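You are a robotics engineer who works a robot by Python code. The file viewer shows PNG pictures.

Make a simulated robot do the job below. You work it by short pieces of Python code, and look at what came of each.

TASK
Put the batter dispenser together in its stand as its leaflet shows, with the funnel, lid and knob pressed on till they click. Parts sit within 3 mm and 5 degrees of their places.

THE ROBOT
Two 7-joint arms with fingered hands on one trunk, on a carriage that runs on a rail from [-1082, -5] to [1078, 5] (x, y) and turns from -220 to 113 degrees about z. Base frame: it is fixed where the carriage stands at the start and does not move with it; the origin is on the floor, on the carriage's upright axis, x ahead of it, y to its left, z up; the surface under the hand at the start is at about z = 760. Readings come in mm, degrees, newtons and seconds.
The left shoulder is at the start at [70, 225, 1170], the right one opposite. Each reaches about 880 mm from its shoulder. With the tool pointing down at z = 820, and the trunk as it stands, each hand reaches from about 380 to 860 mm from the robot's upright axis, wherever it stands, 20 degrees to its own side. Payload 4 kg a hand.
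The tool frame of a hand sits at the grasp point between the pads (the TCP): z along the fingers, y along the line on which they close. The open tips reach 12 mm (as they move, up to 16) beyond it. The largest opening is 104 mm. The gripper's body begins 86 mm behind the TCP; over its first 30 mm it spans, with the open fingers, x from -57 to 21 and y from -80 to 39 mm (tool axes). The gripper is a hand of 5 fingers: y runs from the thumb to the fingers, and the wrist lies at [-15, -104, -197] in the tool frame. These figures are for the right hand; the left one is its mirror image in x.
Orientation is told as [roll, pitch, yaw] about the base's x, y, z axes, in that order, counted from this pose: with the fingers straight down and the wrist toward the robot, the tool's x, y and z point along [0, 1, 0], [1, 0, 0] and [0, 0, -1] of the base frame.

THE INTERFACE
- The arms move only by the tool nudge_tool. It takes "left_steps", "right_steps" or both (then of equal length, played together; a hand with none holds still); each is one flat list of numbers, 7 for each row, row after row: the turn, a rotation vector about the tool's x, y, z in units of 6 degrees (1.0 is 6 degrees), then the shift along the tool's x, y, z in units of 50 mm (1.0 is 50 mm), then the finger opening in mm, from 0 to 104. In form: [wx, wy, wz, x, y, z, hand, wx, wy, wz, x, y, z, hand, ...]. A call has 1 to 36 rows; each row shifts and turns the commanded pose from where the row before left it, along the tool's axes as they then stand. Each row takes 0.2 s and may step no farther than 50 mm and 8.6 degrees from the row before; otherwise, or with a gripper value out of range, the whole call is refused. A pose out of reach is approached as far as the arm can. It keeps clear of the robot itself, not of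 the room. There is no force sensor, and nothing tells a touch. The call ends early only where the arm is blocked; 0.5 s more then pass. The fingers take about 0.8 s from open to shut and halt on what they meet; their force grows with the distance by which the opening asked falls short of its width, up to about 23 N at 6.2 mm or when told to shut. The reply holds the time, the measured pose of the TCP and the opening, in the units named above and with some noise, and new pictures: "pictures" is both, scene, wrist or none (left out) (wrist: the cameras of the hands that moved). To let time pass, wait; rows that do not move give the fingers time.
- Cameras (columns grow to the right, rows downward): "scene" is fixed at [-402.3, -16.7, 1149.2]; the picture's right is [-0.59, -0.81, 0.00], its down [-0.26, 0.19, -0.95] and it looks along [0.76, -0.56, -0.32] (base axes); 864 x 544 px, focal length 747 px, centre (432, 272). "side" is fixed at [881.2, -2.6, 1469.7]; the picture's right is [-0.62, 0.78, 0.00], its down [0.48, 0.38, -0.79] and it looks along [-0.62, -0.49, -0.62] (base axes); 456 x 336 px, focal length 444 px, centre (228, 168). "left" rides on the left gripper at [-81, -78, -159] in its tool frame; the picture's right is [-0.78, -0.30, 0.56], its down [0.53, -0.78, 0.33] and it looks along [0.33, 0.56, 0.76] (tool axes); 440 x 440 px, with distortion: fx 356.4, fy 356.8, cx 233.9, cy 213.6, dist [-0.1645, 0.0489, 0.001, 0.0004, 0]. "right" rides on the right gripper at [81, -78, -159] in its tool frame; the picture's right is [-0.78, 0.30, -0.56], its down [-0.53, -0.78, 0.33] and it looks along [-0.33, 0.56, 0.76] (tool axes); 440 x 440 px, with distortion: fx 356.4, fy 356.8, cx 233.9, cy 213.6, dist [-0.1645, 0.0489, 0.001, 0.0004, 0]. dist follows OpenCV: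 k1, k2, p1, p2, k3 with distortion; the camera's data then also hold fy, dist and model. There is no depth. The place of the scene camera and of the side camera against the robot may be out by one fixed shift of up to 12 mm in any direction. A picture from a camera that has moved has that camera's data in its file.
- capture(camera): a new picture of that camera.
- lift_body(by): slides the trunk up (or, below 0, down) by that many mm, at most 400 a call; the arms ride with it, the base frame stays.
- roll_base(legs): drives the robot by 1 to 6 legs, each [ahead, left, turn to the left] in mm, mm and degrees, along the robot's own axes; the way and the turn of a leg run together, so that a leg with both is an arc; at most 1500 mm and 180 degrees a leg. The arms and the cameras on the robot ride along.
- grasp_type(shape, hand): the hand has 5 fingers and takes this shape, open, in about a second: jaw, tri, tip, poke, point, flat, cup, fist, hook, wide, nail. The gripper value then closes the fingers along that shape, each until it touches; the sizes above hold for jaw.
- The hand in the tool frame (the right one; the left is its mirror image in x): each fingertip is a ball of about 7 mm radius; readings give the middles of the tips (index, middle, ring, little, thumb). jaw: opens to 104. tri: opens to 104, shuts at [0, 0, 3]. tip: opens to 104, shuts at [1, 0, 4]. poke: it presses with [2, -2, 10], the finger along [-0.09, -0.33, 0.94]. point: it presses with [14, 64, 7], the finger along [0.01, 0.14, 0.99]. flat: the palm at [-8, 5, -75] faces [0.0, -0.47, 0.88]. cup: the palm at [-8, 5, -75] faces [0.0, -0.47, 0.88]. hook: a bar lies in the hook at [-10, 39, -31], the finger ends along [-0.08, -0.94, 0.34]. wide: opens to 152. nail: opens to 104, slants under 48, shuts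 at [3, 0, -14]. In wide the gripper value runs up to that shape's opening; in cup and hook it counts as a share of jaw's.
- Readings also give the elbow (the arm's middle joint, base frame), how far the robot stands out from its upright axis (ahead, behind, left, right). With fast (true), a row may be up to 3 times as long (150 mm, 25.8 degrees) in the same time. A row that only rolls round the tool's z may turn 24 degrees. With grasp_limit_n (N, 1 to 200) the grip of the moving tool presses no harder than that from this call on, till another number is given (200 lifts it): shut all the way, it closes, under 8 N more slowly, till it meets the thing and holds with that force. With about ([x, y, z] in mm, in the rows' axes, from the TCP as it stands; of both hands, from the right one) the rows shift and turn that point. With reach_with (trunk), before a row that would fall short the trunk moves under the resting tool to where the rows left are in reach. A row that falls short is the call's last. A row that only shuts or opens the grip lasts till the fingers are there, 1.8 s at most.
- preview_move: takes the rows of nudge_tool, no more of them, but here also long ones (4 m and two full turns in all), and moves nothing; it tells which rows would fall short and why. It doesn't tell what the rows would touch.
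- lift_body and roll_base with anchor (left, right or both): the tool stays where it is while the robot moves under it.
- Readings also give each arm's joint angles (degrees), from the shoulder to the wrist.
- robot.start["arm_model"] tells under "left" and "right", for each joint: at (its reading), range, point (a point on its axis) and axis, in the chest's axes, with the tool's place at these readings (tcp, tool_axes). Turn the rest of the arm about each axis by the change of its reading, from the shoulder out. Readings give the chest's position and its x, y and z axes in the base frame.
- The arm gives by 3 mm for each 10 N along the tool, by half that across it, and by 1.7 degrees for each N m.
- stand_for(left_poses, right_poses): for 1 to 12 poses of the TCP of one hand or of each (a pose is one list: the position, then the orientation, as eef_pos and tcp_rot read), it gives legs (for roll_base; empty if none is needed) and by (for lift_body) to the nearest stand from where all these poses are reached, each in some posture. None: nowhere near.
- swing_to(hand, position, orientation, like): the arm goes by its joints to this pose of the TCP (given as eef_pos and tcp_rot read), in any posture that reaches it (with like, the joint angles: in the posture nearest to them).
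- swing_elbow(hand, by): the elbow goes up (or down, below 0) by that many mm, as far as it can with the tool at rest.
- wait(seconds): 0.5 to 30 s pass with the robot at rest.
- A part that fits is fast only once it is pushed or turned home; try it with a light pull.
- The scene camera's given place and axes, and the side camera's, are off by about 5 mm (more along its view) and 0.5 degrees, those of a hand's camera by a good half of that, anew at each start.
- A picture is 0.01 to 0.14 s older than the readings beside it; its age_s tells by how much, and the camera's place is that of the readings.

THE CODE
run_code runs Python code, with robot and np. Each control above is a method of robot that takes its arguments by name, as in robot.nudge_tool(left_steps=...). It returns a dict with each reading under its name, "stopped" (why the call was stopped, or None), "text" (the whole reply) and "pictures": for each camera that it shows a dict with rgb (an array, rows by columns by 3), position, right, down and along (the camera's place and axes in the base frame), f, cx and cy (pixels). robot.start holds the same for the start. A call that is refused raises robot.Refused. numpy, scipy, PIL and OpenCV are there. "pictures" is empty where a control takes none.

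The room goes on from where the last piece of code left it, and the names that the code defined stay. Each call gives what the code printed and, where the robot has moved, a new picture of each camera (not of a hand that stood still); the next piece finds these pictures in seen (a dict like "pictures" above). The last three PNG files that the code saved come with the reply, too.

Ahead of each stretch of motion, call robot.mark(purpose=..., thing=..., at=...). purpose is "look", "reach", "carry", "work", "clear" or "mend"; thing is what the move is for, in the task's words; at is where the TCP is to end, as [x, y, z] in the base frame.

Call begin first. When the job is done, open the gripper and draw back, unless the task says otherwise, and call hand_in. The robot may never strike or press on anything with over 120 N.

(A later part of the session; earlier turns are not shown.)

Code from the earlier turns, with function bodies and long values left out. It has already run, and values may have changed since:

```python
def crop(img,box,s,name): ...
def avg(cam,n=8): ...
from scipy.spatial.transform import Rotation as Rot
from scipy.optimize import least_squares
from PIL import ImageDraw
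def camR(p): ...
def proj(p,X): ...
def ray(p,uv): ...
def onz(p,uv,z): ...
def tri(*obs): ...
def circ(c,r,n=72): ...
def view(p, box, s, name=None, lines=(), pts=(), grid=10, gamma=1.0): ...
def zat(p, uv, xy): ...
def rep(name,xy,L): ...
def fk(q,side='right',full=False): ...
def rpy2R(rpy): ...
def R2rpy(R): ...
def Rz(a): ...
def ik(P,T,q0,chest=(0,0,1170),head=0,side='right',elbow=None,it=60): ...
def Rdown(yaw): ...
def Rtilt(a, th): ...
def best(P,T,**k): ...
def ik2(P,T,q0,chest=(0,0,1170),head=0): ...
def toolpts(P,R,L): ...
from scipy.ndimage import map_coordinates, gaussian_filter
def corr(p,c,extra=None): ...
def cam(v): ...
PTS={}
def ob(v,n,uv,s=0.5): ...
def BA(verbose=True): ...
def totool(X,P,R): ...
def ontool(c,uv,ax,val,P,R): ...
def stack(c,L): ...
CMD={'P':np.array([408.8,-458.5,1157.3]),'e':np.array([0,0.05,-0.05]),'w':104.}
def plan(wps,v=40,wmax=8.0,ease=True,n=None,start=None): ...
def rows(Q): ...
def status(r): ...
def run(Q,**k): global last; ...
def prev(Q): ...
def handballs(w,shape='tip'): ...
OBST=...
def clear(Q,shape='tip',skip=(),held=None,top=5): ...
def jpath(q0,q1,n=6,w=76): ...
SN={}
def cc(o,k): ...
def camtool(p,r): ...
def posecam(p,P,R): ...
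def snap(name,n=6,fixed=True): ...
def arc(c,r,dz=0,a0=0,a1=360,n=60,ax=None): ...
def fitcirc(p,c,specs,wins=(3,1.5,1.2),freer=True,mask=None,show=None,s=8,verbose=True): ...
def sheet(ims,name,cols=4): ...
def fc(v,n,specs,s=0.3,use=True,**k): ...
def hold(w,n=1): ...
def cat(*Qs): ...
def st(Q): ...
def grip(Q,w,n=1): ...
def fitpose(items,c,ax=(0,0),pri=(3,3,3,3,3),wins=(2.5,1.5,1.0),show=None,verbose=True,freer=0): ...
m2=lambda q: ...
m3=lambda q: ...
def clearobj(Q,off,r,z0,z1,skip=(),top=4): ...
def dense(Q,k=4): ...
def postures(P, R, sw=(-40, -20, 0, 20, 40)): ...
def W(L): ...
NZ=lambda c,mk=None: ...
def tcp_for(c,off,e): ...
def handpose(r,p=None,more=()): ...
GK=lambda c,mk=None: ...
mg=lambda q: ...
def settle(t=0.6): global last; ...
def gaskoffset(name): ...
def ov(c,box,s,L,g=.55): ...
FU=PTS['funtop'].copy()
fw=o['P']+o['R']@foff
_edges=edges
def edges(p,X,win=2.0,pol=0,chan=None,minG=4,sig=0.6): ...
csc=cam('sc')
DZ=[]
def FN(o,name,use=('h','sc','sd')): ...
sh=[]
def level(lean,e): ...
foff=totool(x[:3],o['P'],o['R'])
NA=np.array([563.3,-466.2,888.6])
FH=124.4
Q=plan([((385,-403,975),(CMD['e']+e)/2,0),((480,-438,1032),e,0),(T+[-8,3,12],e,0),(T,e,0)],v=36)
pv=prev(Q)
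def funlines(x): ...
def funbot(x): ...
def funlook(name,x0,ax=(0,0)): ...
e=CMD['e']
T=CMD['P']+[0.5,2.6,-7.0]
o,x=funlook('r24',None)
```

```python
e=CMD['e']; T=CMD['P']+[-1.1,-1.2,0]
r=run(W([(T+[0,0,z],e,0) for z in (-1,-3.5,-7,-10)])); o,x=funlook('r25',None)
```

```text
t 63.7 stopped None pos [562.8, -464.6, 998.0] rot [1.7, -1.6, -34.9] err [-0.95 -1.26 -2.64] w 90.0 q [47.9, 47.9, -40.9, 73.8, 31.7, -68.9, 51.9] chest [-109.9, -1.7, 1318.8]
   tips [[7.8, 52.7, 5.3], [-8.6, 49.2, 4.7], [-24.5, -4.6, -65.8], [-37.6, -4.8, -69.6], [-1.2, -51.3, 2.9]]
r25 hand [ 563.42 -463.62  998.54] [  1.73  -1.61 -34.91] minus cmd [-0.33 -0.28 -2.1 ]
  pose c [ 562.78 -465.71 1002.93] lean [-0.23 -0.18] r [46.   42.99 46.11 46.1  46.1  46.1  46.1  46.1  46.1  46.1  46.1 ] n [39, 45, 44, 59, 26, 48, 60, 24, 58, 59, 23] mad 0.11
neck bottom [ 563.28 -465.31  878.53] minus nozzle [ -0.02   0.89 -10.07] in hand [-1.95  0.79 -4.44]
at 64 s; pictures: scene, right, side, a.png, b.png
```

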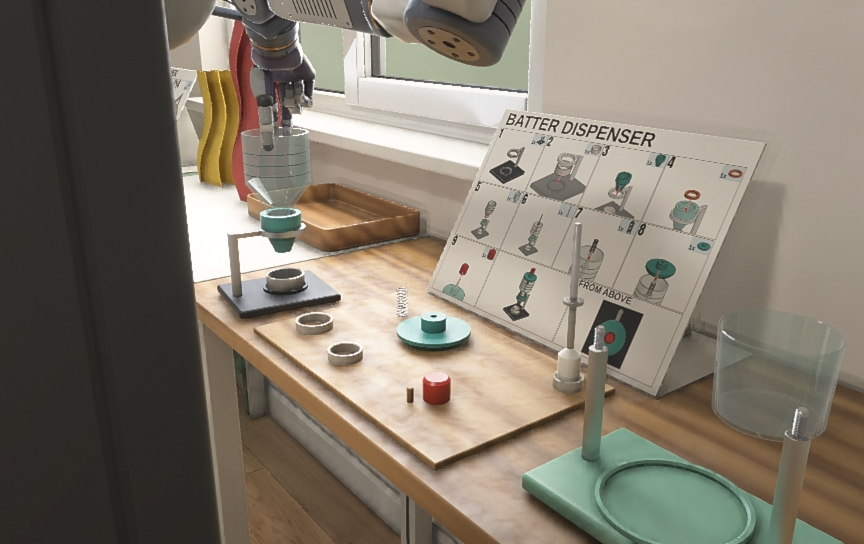

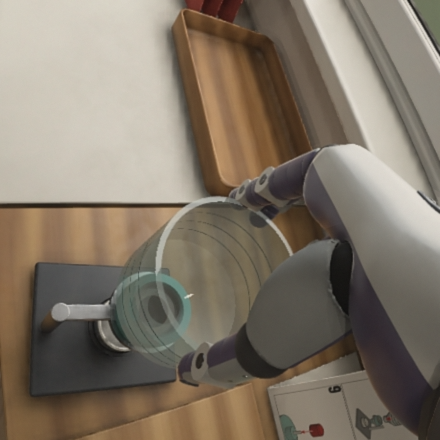

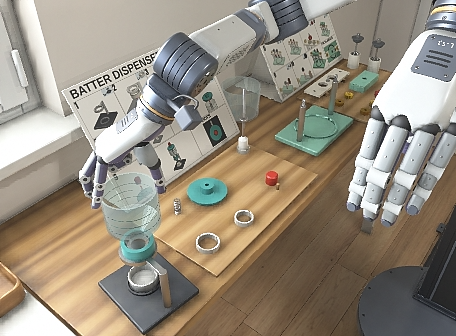

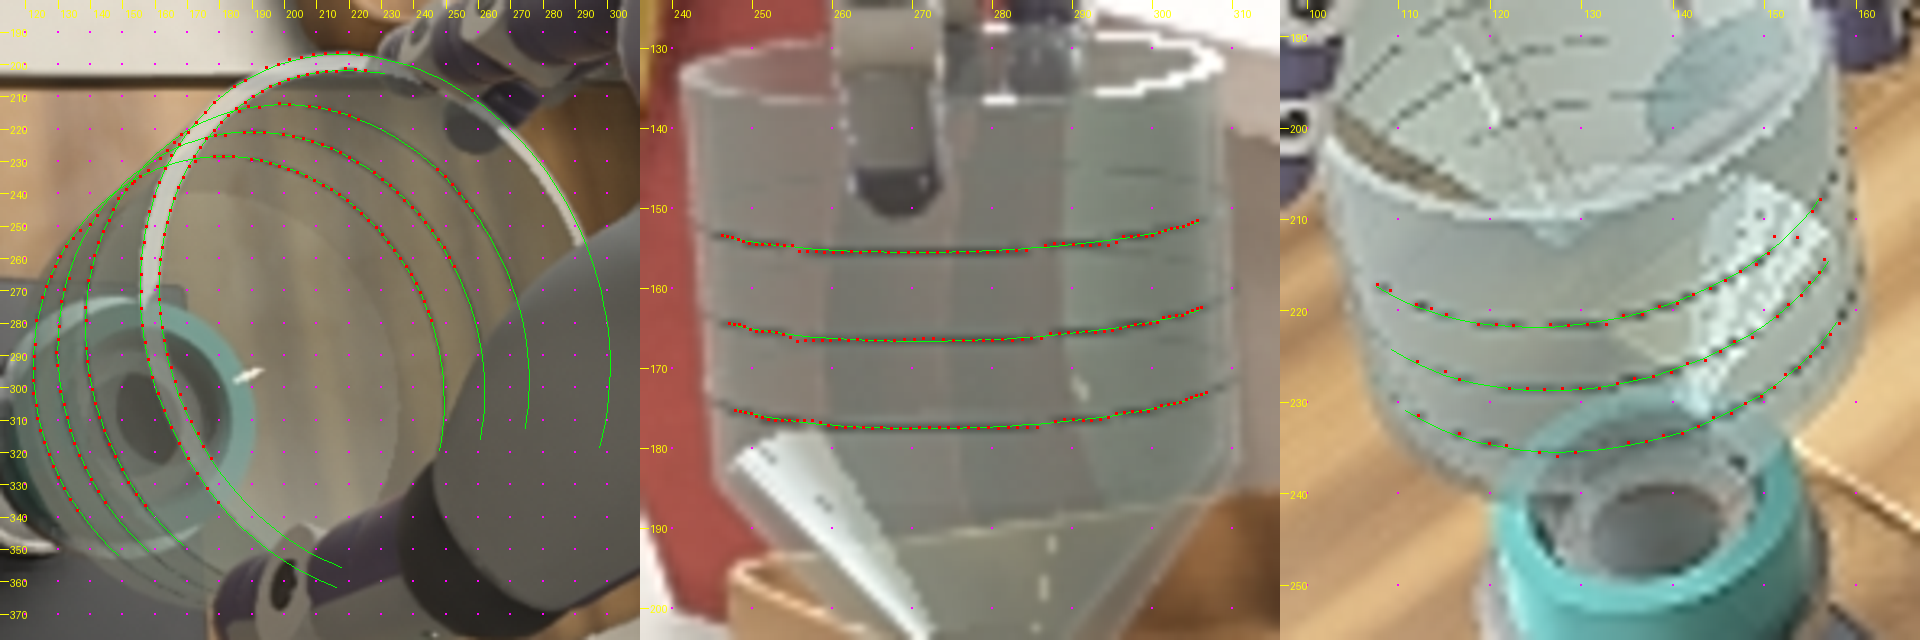

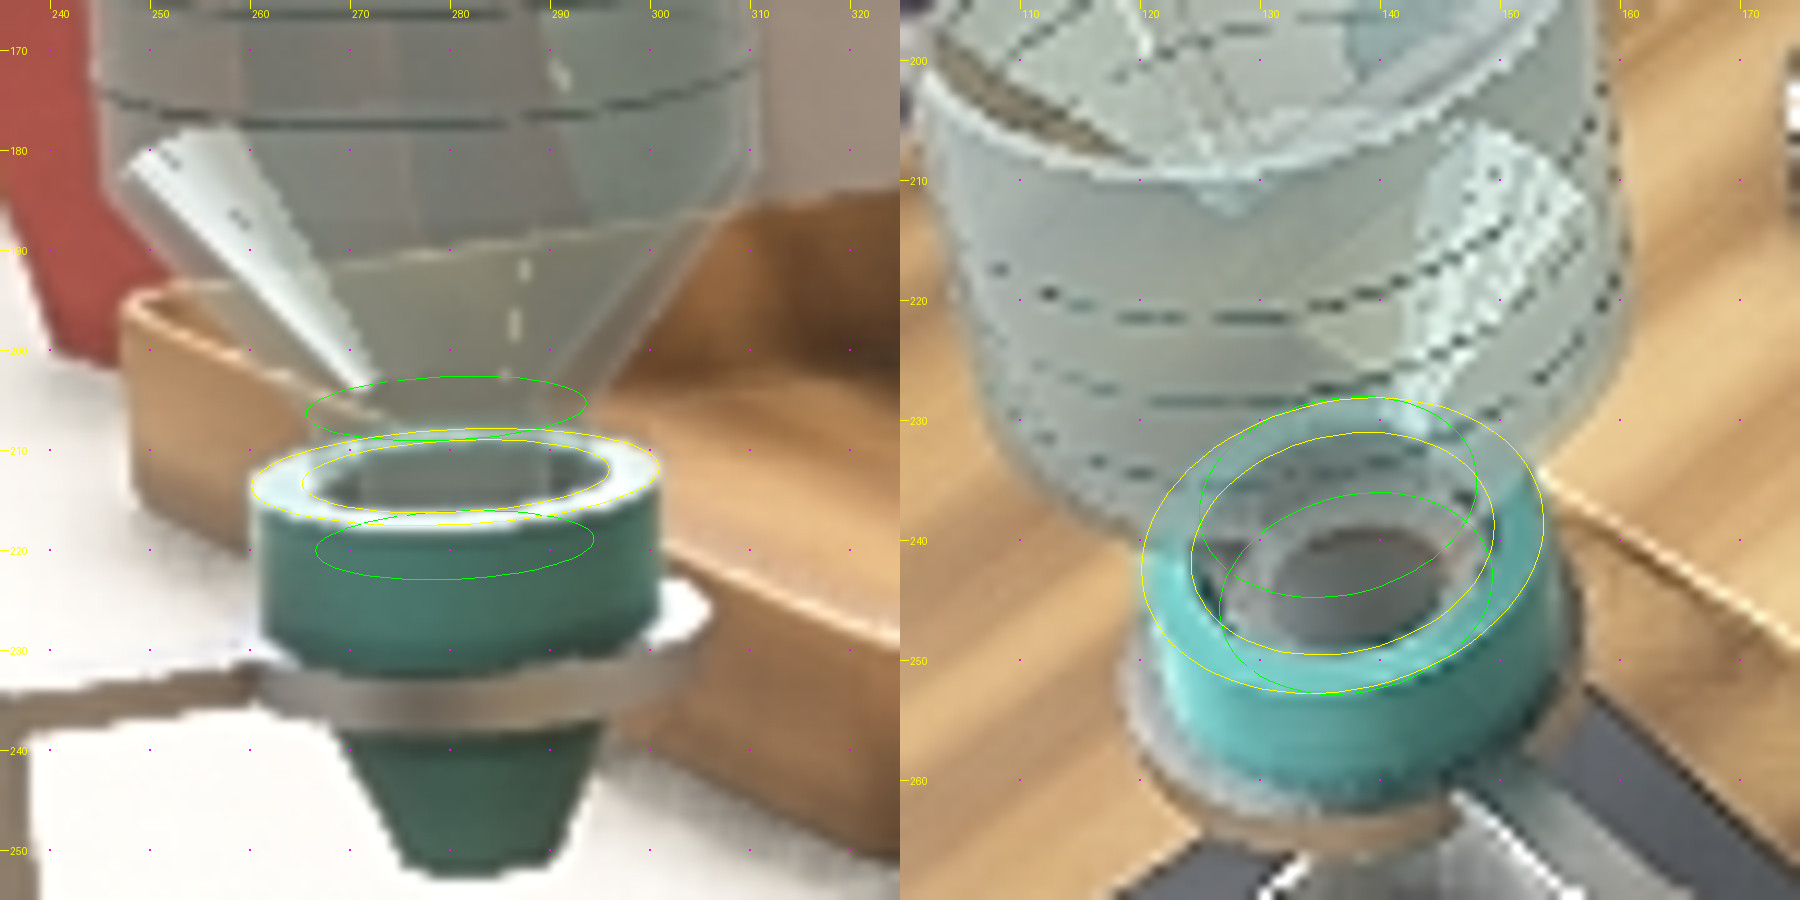

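```python
robot.mark(purpose='work',thing='funnel',at=[563,-464,995])
e=CMD['e']; T=CMD['P']+[0.2,-0.4,0]
r=run(W([(T+[0,0,z],e,0) for z in (-2,-4,-6,-7.5)])); o,x=funlook('r26',None)
```

```text
t 64.8 stopped None pos [563.5, -464.6, 996.8] rot [1.9, -1.8, -34.9] err [-0.45 -0.86  3.66] w 89.9 q [47.7, 47.7, -40.8, 73.2, 31.6, -68.2, 51.7] chest [-111.9, 0.1, 1318.7]
   tips [[7.8, 52.7, 5.3], [-8.6, 49.2, 4.7], [-24.5, -4.6, -65.8], [-37.6, -4.8, -69.6], [-0.2, -50.8, 2.8]]
r26 hand [ 564.11 -464.24  996.42] [  1.89  -1.74 -34.88] minus cmd [ 0.16 -0.5   3.28]
  pose c [ 563.6  -466.39 1001.02] lean [-0.19 -0.21] r [46.   42.99 46.11 46.1  46.1  46.1  46.1  46.1  46.1  46.1  46.1 ] n [40, 44, 44, 55, 25, 53, 53, 26, 52, 53, 18] mad 0.10
neck bottom [ 564.02 -465.93  876.62] minus nozzle [  0.72   0.27 -11.98] in hand [-1.9   0.95 -4.64]
at 65 s; pictures: scene, side, a.png, b.png
```

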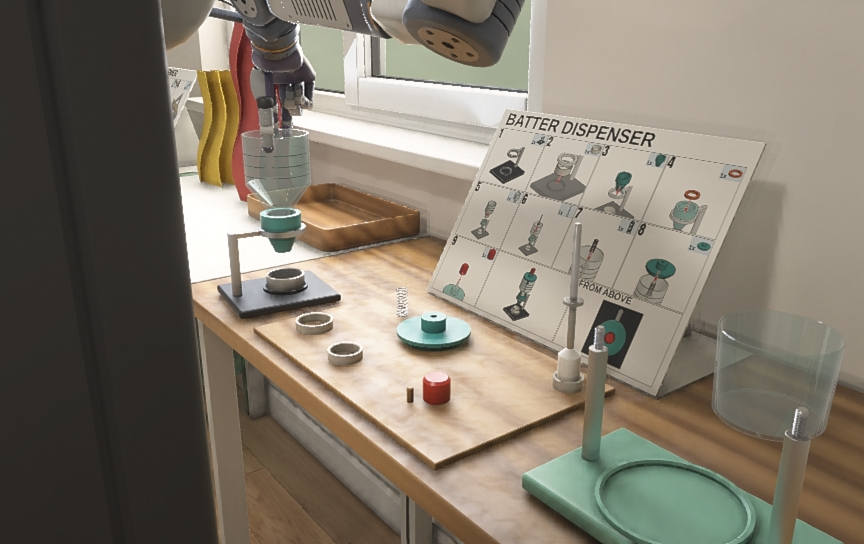

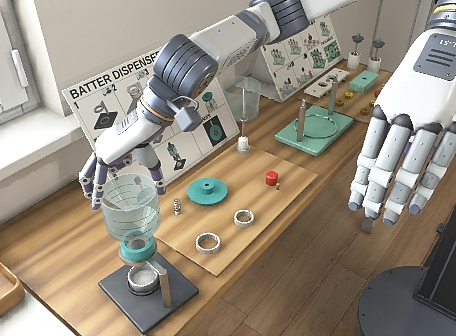

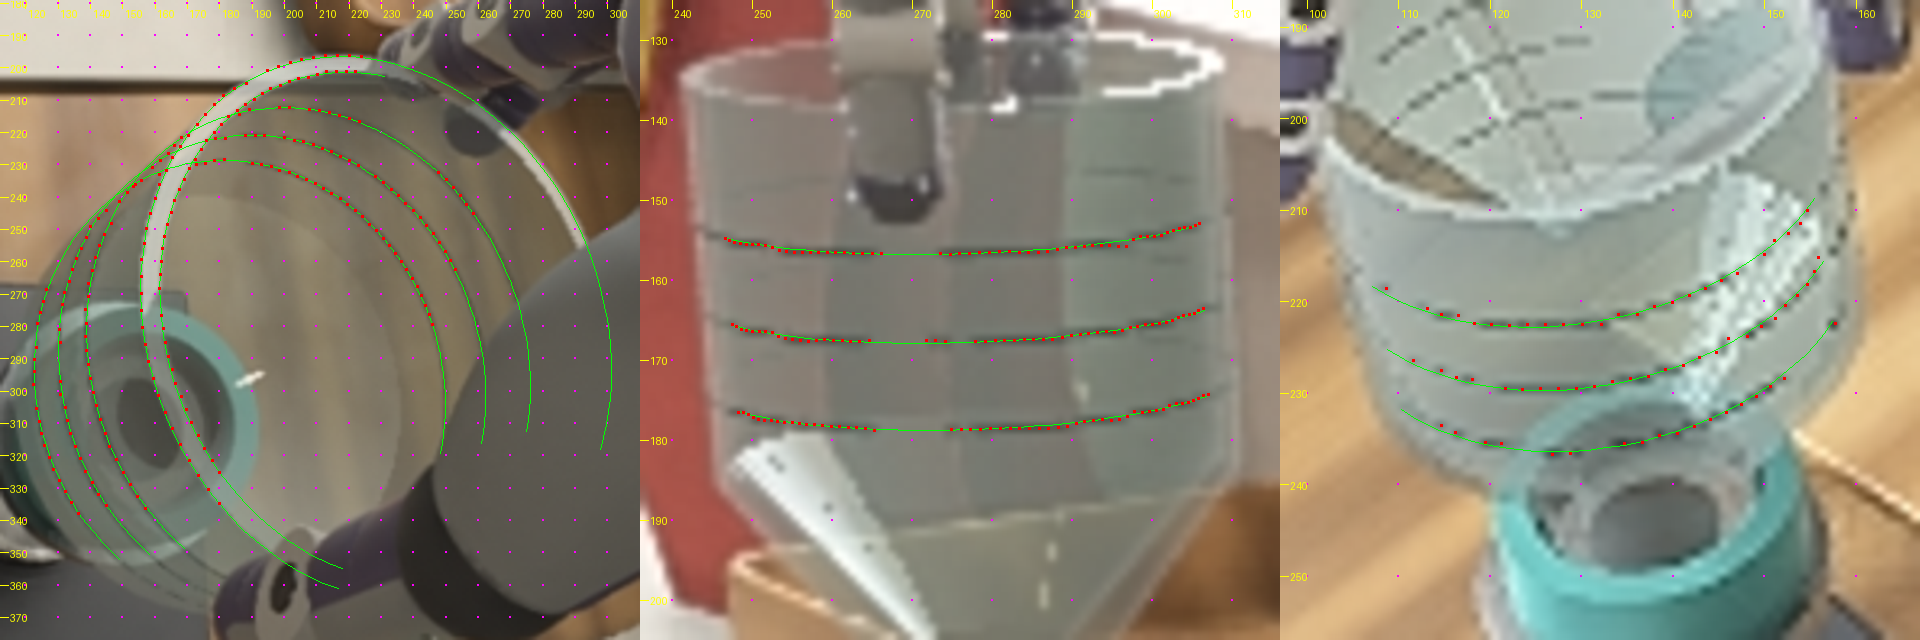

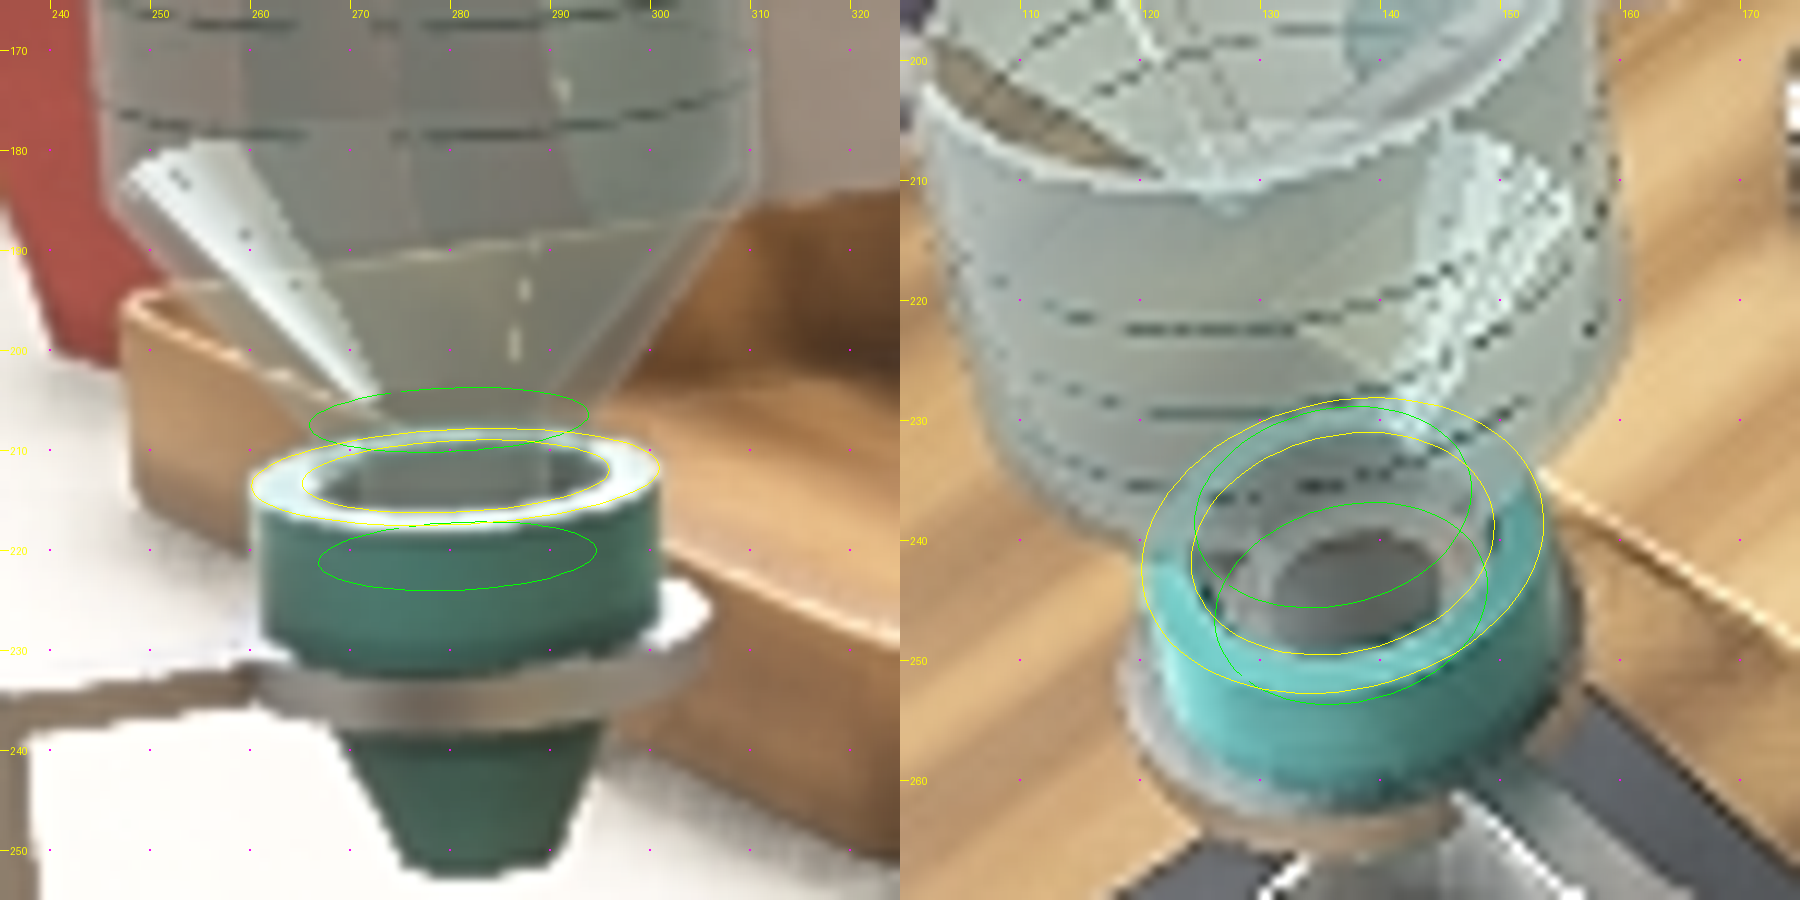

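```python
e=CMD['e']; T=CMD['P'].copy()
r=run(W([(T+[0,0,z],e,0) for z in (-1.5,-3,-3)])); o=snap('r27'); x=fitpose(FN(o,'r27'),o['P']+o['R']@foff); print('pressed: bottom',funbot(x)-NA)
r=run(W([(T+[0,0,z],e,0) for z in (1,5,8.5)])); o,x=funlook('r28',None)
```

```text
t 65.5 stopped None pos [563.7, -464.6, 996.5] rot [1.9, -1.8, -34.9] err [-0.25 -0.86  6.36] w 90.0 q [47.7, 47.6, -40.8, 72.9, 31.5, -68.0, 51.7] chest [-113.0, -0.2, 1318.2]
   tips [[7.8, 52.7, 5.3], [-8.6, 49.2, 4.7], [-24.5, -4.6, -65.8], [-37.6, -4.8, -69.6], [-1.2, -51.1, 3.0]]
r27 hand [ 564.39 -464.55  995.73] [  1.9   -1.76 -34.93] minus cmd [ 0.44 -0.82  5.59]
  pose c [ 563.75 -466.63 1000.88] lean [ 0.03 -0.21] r [46.   42.99 46.11 46.1  46.1  46.1  46.1  46.1  46.1  46.1  46.1 ] n [39, 44, 45, 60, 24, 52, 55, 25, 53, 52, 18] mad 0.11
pressed: bottom [  0.39   0.03 -12.12]
t 66.5 stopped None pos [563.1, -464.2, 1001.0] rot [1.7, -1.6, -35.0] err [-0.85 -0.46 -0.64] w 90.1 q [48.9, 48.5, -42.3, 73.7, 32.5, -68.7, 52.3] chest [-112.2, -0.8, 1318.3]
   tips [[7.8, 52.7, 5.3], [-8.6, 49.2, 4.7], [-24.5, -4.6, -65.8], [-37.6, -4.8, -69.6], [0.1, -50.6, 2.8]]
r28 hand [ 563.57 -464.19 1001.46] [  1.7   -1.65 -34.98] minus cmd [-0.38 -0.45 -0.18]
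  pose c [ 563.1  -466.36 1005.72] lean [-0.17 -0.29] r [46.   42.99 46.11 46.1  46.1  46.11 46.1  46.1  46.1  46.1  46.1 ] n [39, 46, 43, 58, 20, 49, 59, 21, 56, 58, 19] mad 0.11
neck bottom [ 563.46 -465.72  881.32] minus nozzle [ 0.16  0.48 -7.28] in hand [-1.92  0.98 -4.29]
at 67 s; pictures: scene, right, side, a.png, b.png
```

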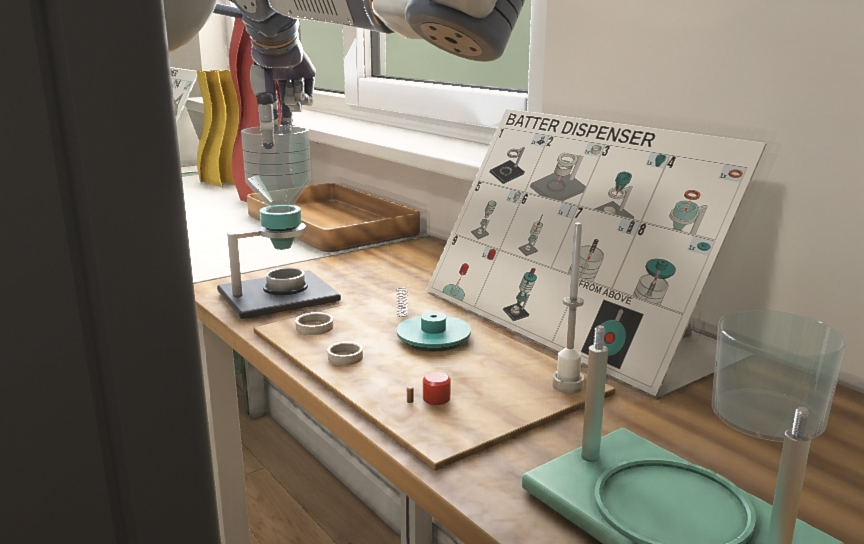

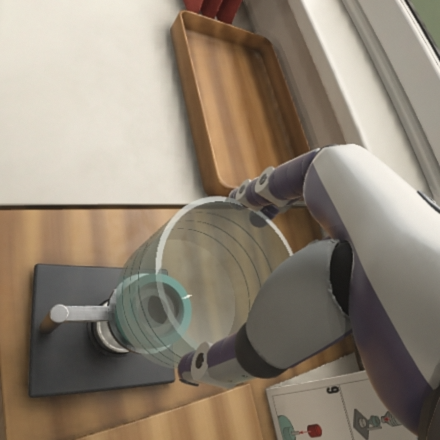

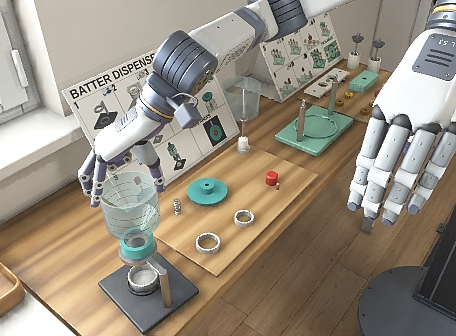

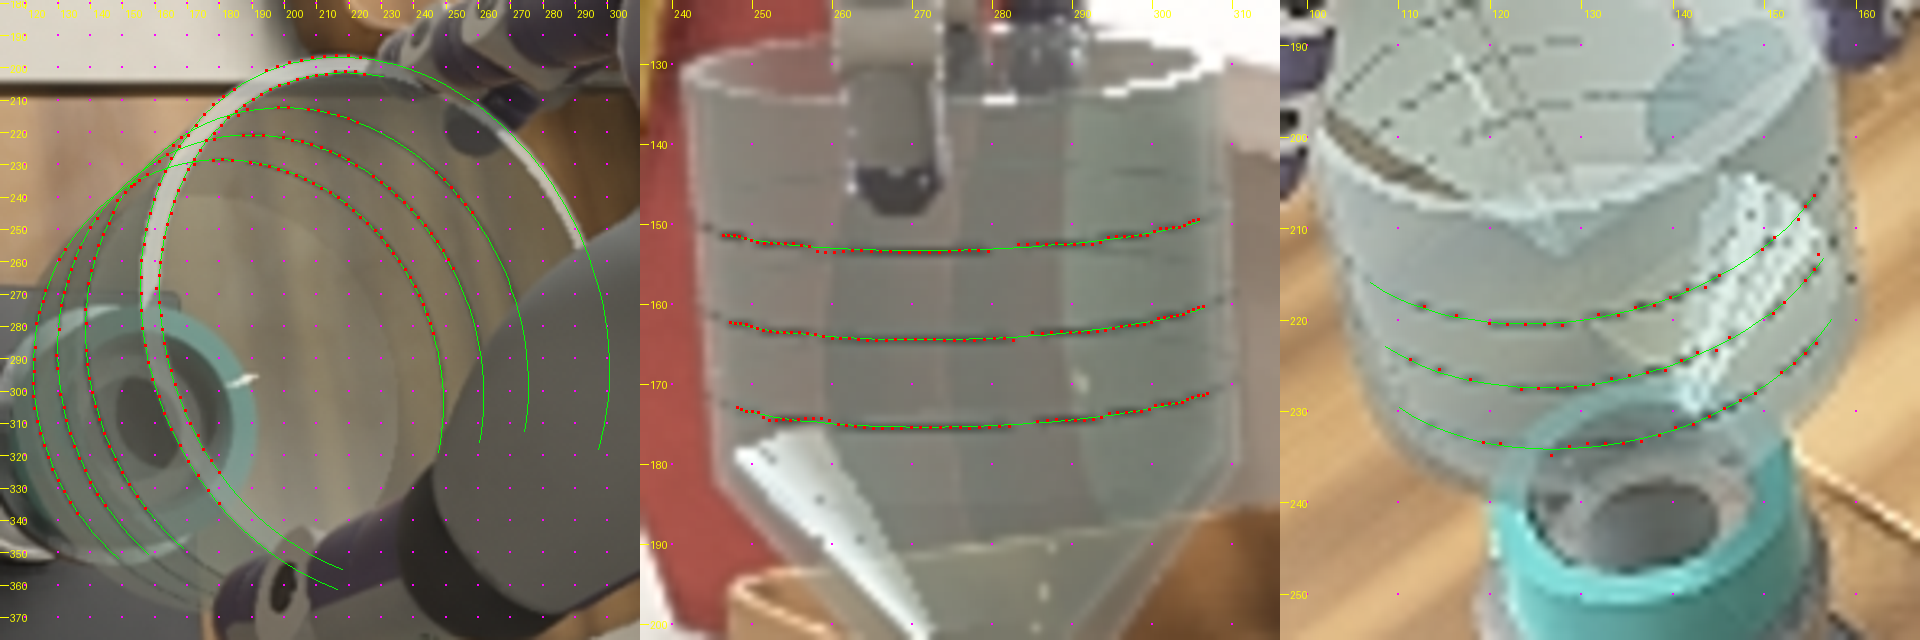

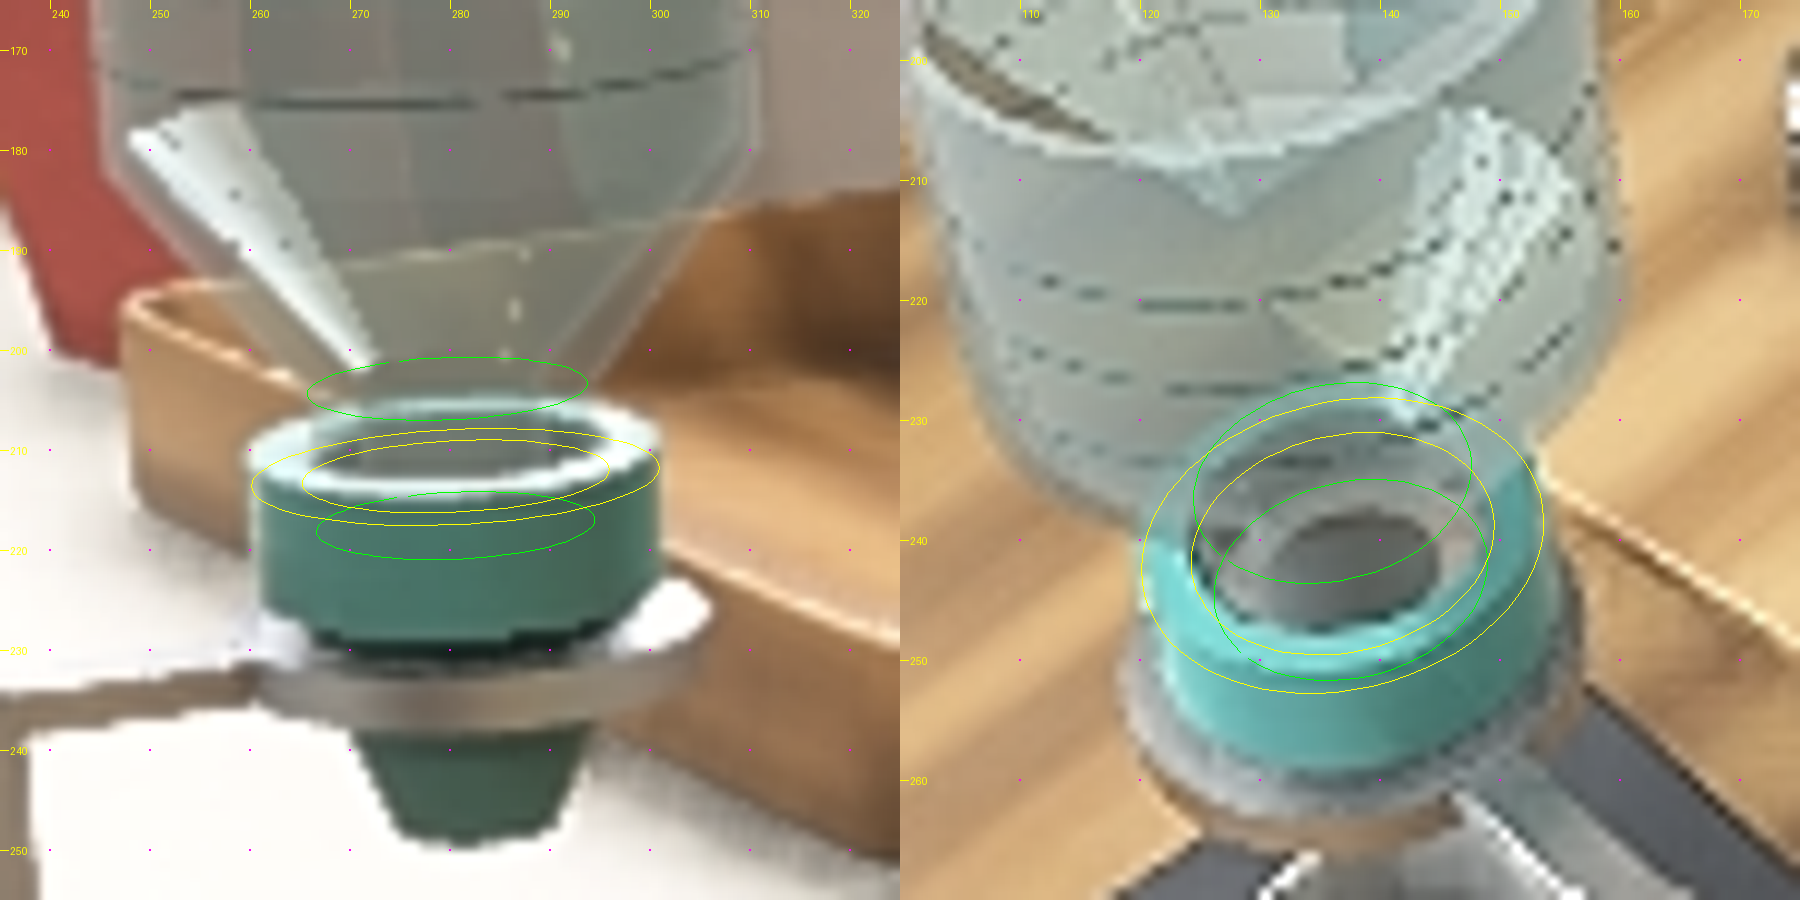

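```python
e=CMD['e']; T=CMD['P']+[0.3,-0.2,0]
r=run(W([(T+[0,0,z],e,0) for z in (-2.5,-5,-5.8)]))
robot.mark(purpose='clear',thing='funnel',at=[563,-464,1030])
r=run(hold(104))
o,x=funlook('r29',None); FT=x[:3].copy()
```

```text
t 67.7 stopped None pos [563.8, -464.0, 995.7] rot [1.8, -1.6, -35.0] err [-0.45 -0.06 -0.14] w 90.0 q [48.6, 48.2, -42.3, 73.2, 32.3, -68.1, 52.3] chest [-112.3, -0.6, 1318.4]
   tips [[8.0, 50.9, 5.0], [-8.6, 49.2, 4.7], [-24.5, -4.6, -65.8], [-37.6, -4.8, -69.6], [1.5, -50.5, 2.9]]
t 69.0 stopped None pos [563.3, -465.0, 995.5] rot [1.7, -1.5, -34.9] err [-0.95 -1.06 -0.34] w 101.0 q [48.4, 48.2, -42.4, 73.2, 32.3, -68.0, 52.4] chest [-112.1, -0.7, 1318.4]
   tips [[8.8, 59.8, 1.9], [-7.9, 59.0, 4.1], [-24.9, -6.4, -58.2], [-37.1, -8.0, -63.4], [-0.1, -59.7, 2.3]]
r29 hand [ 563.79 -464.14  995.18] [  1.7   -1.52 -34.9 ] minus cmd [-0.46 -0.2  -0.66]
  pose c [ 564.52 -466.46 1000.94] lean [-0.06 -0.22] r [46.   42.99 46.11 46.1  46.1  46.11 46.1  46.1  46.1  46.1  46.1 ] n [40, 45, 44, 60, 20, 52, 60, 19, 59, 60, 15] mad 0.16
neck bottom [ 564.65 -465.98  876.54] minus nozzle [  1.35   0.22 -12.06] in hand [-1.32  2.09 -5.75]
at 69 s; pictures: scene, right, side, a.png, b.png
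```

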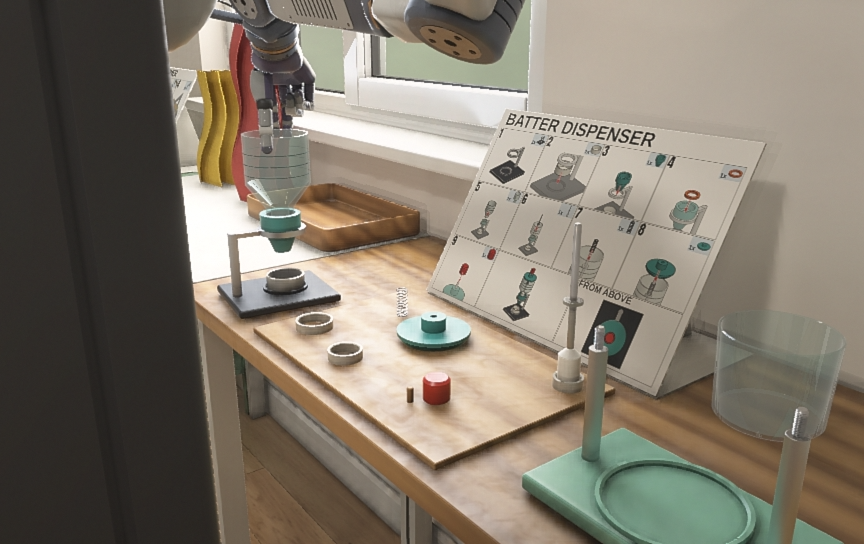

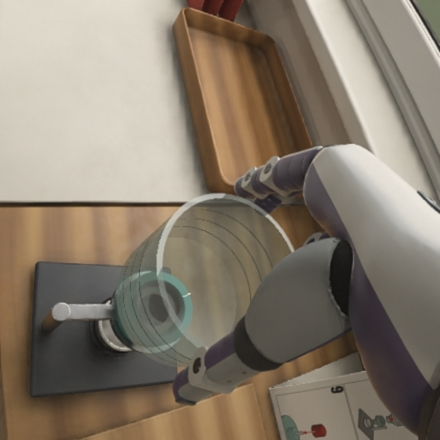

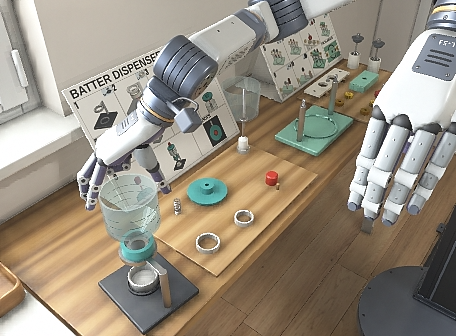

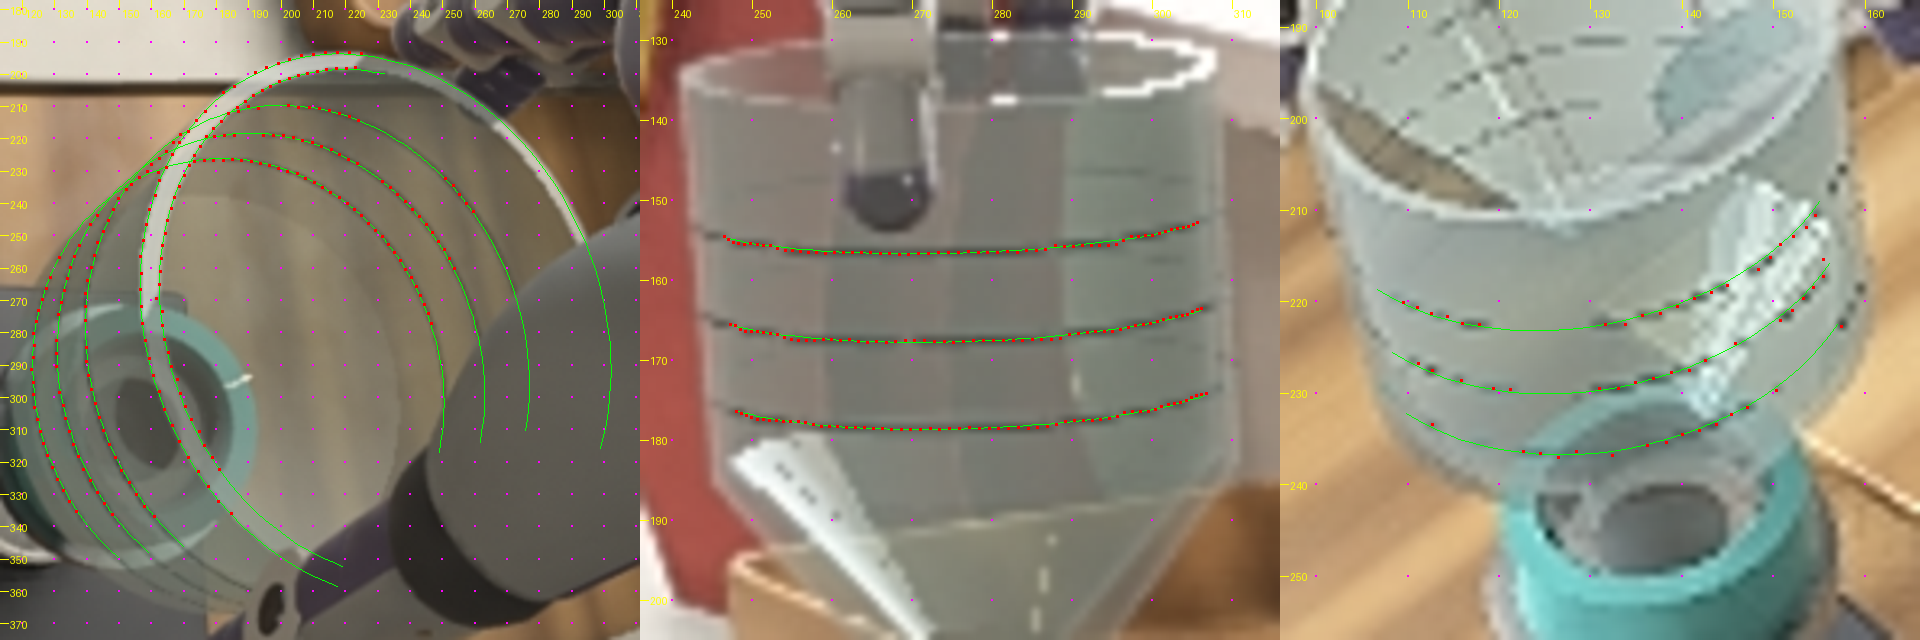

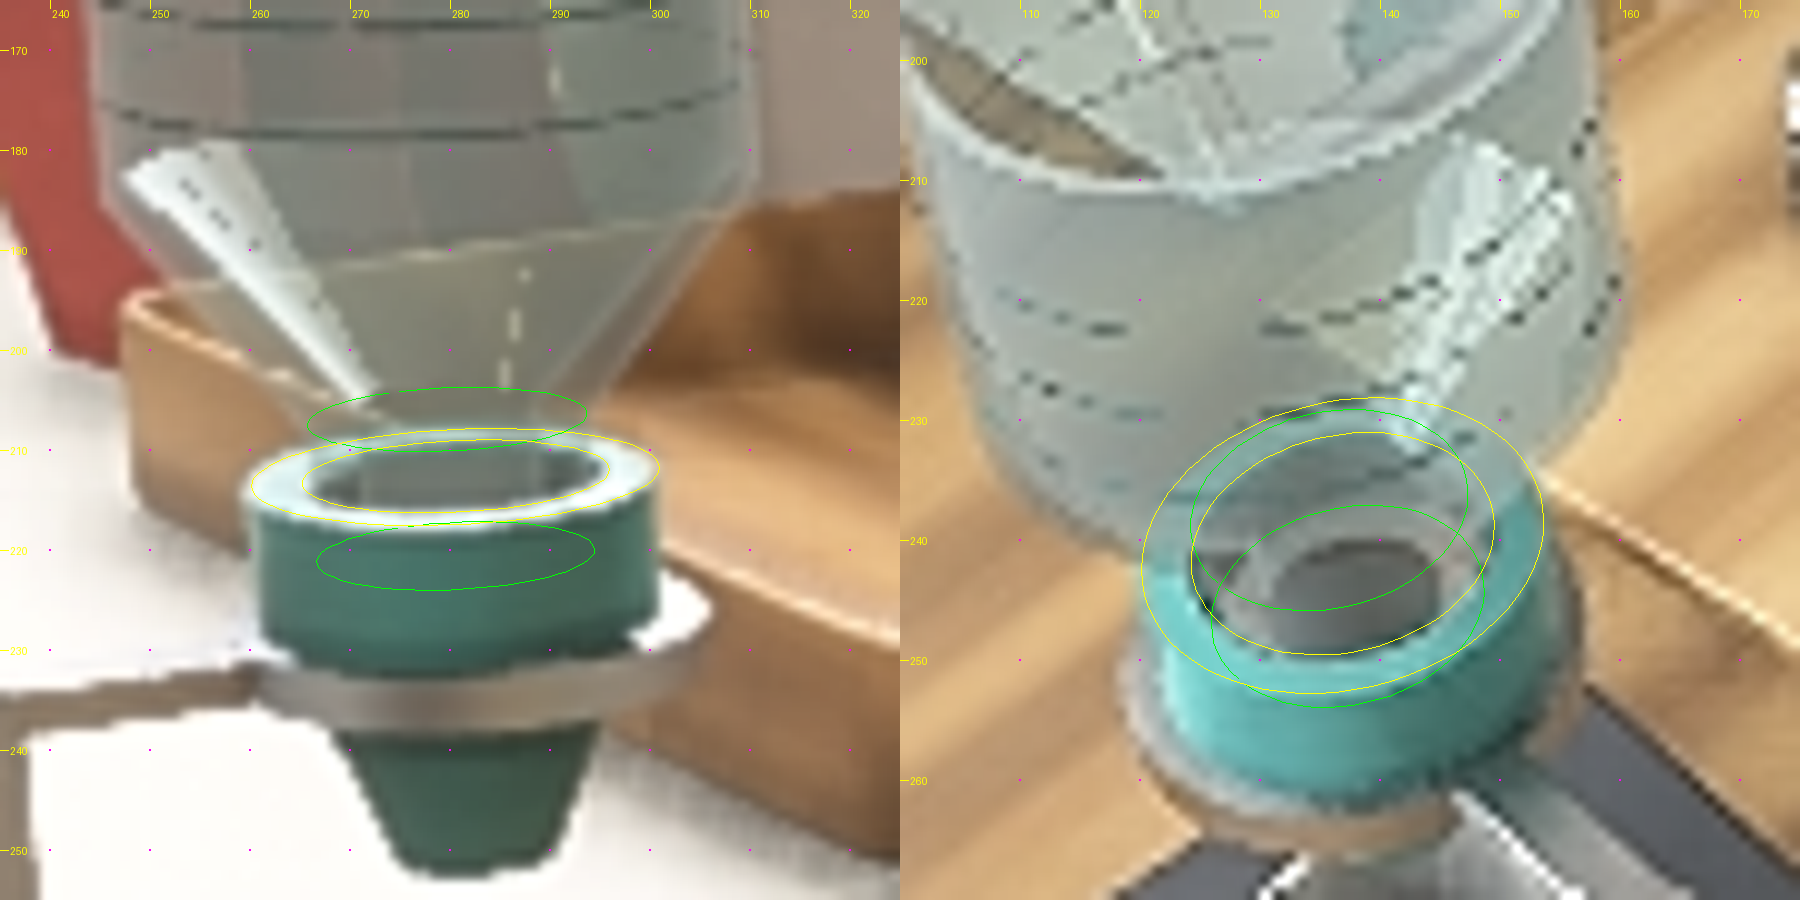

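```python
def curve(p,sp,c,ax,r):
    if 'line' in sp:
        a=np.array([np.sin(ax[0]),np.sin(ax[1]),1.]); a/=np.linalg.norm(a); X=np.array(c)+np.linspace(*sp['line'],sp.get('n',24))[:,None]*a
        d=X-p['position']; s=np.cross(d,a); s/=np.linalg.norm(s,axis=1,keepdims=True); return X+sp['side']*r*s
    return arc(c,r,sp.get('dz',0),*sp.get('a',(0,360)),n=sp.get('n',60),ax=ax)
def fitpose(items,c,ax=(0,0),pri=(3,3,3,3,3),wins=(2.5,1.5,1.0),show=None,verbose=True,freer=0):
    x0=np.r_[c,ax,[sp['r'] for p,sp in items]].astype(float); x=x0.copy()
    def cur(x,j): return curve(items[j][0],items[j][1],x[:3],np.radians(x[3:5]),x[5+j])
    for w in wins:
        E=[[e for e in edges(p,cur(x,j),w*sp.get('ws',1),sp.get('pol',0),sp.get('chan'),sp.get('minG',3)) if sp.get('mask') is None or sp['mask'](e[1])] for j,(p,sp) in enumerate(items)]
        def f(x):
            r=[]
            for j,Ej in enumerate(E):
                if Ej: uv=proj(items[j][0],cur(x,j)); r+=[(uv[i]-q)@n*items[j][1].get('w',1) for i,q,n in Ej]
            return np.r_[r,(x-x0)[:5]/np.array(pri)*0.5,(x-x0)[5:]*np.array([30 if not sp.get('free',freer) else 0.3 for p,sp in items])]
        so=least_squares(f,x,loss='soft_l1',f_scale=0.3); x=so.x
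    if verbose: print('  pose c',x[:3],'lean',x[3:5],'r',x[5:] if any(sp.get('free',freer) for p,sp in items) else '','n',[len(e) for e in E],'mad %.2f'%np.median(np.abs(so.fun)))
    if show is not None:
        for pid in dict.fromkeys(id(p) for p,sp in items):
            js=[j for j,(p,sp) in enumerate(items) if id(p)==pid]; p=items[js[0]][0]
            al=np.concatenate([proj(p,cur(x,j)) for j in js]); m=(al.min(0)+al.max(0))/2; h=int((al.max(0)-al.min(0)).max()/2+10); box=(int(m[0])-h,int(m[1])-h,int(m[0])+h,int(m[1])+h); s=660/(2*h)
            im=view(p,box,s,None,lines=[cur(x,j) for j in js],grid=10); dr=ImageDraw.Draw(im)
            for j in js:
                for i,q,n in E[j]: a=(q-box[:2])*s; dr.rectangle([a[0]-1,a[1]-1,a[0]+1,a[1]+1],fill=(255,0,0))
            show.append(im)
    return x
def cyl(c,r,z0,z1,**k): return [(c,dict(r=r,line=(z0,z1),side=s,**k)) for s in (1,-1)]
sh=[]; c12=cam('r12'); csc=cam('sc2'); csd=cam('sd2')
xr=fitpose(cyl(c12,3.9,-70,-45,minG=2)+cyl(c12,3.9,-130,-100,minG=2)+cyl(c12,12,-168,-148,minG=2)+cyl(csc,3.9,-78,-4)+cyl(csc,12,-168,-148,minG=2)+cyl(csd,3.9,-75,-6,ws=.6)+cyl(cam('r2'),3.9,-130,-95,minG=2),PTS['rodtop'],pri=(3,3,.01,1,1),wins=(2,1.2),show=sh,freer=0)
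sheet(sh,'a.png',2)
OBST['funnel']=(564.5,-466.5,46,930,1001); OBST['fneck']=(564.5,-466.5,30,880,930)
RT=xr[:3].copy()
```

```text
pose c [ 101.92 -583.53  951.34] lean [ 0.48 -0.63] r  n [13, 9, 1, 2, 3, 24, 24, 18, 24, 24, 5, 4, 24, 24] mad 0.26
at 69 s; pictures: a.png
```

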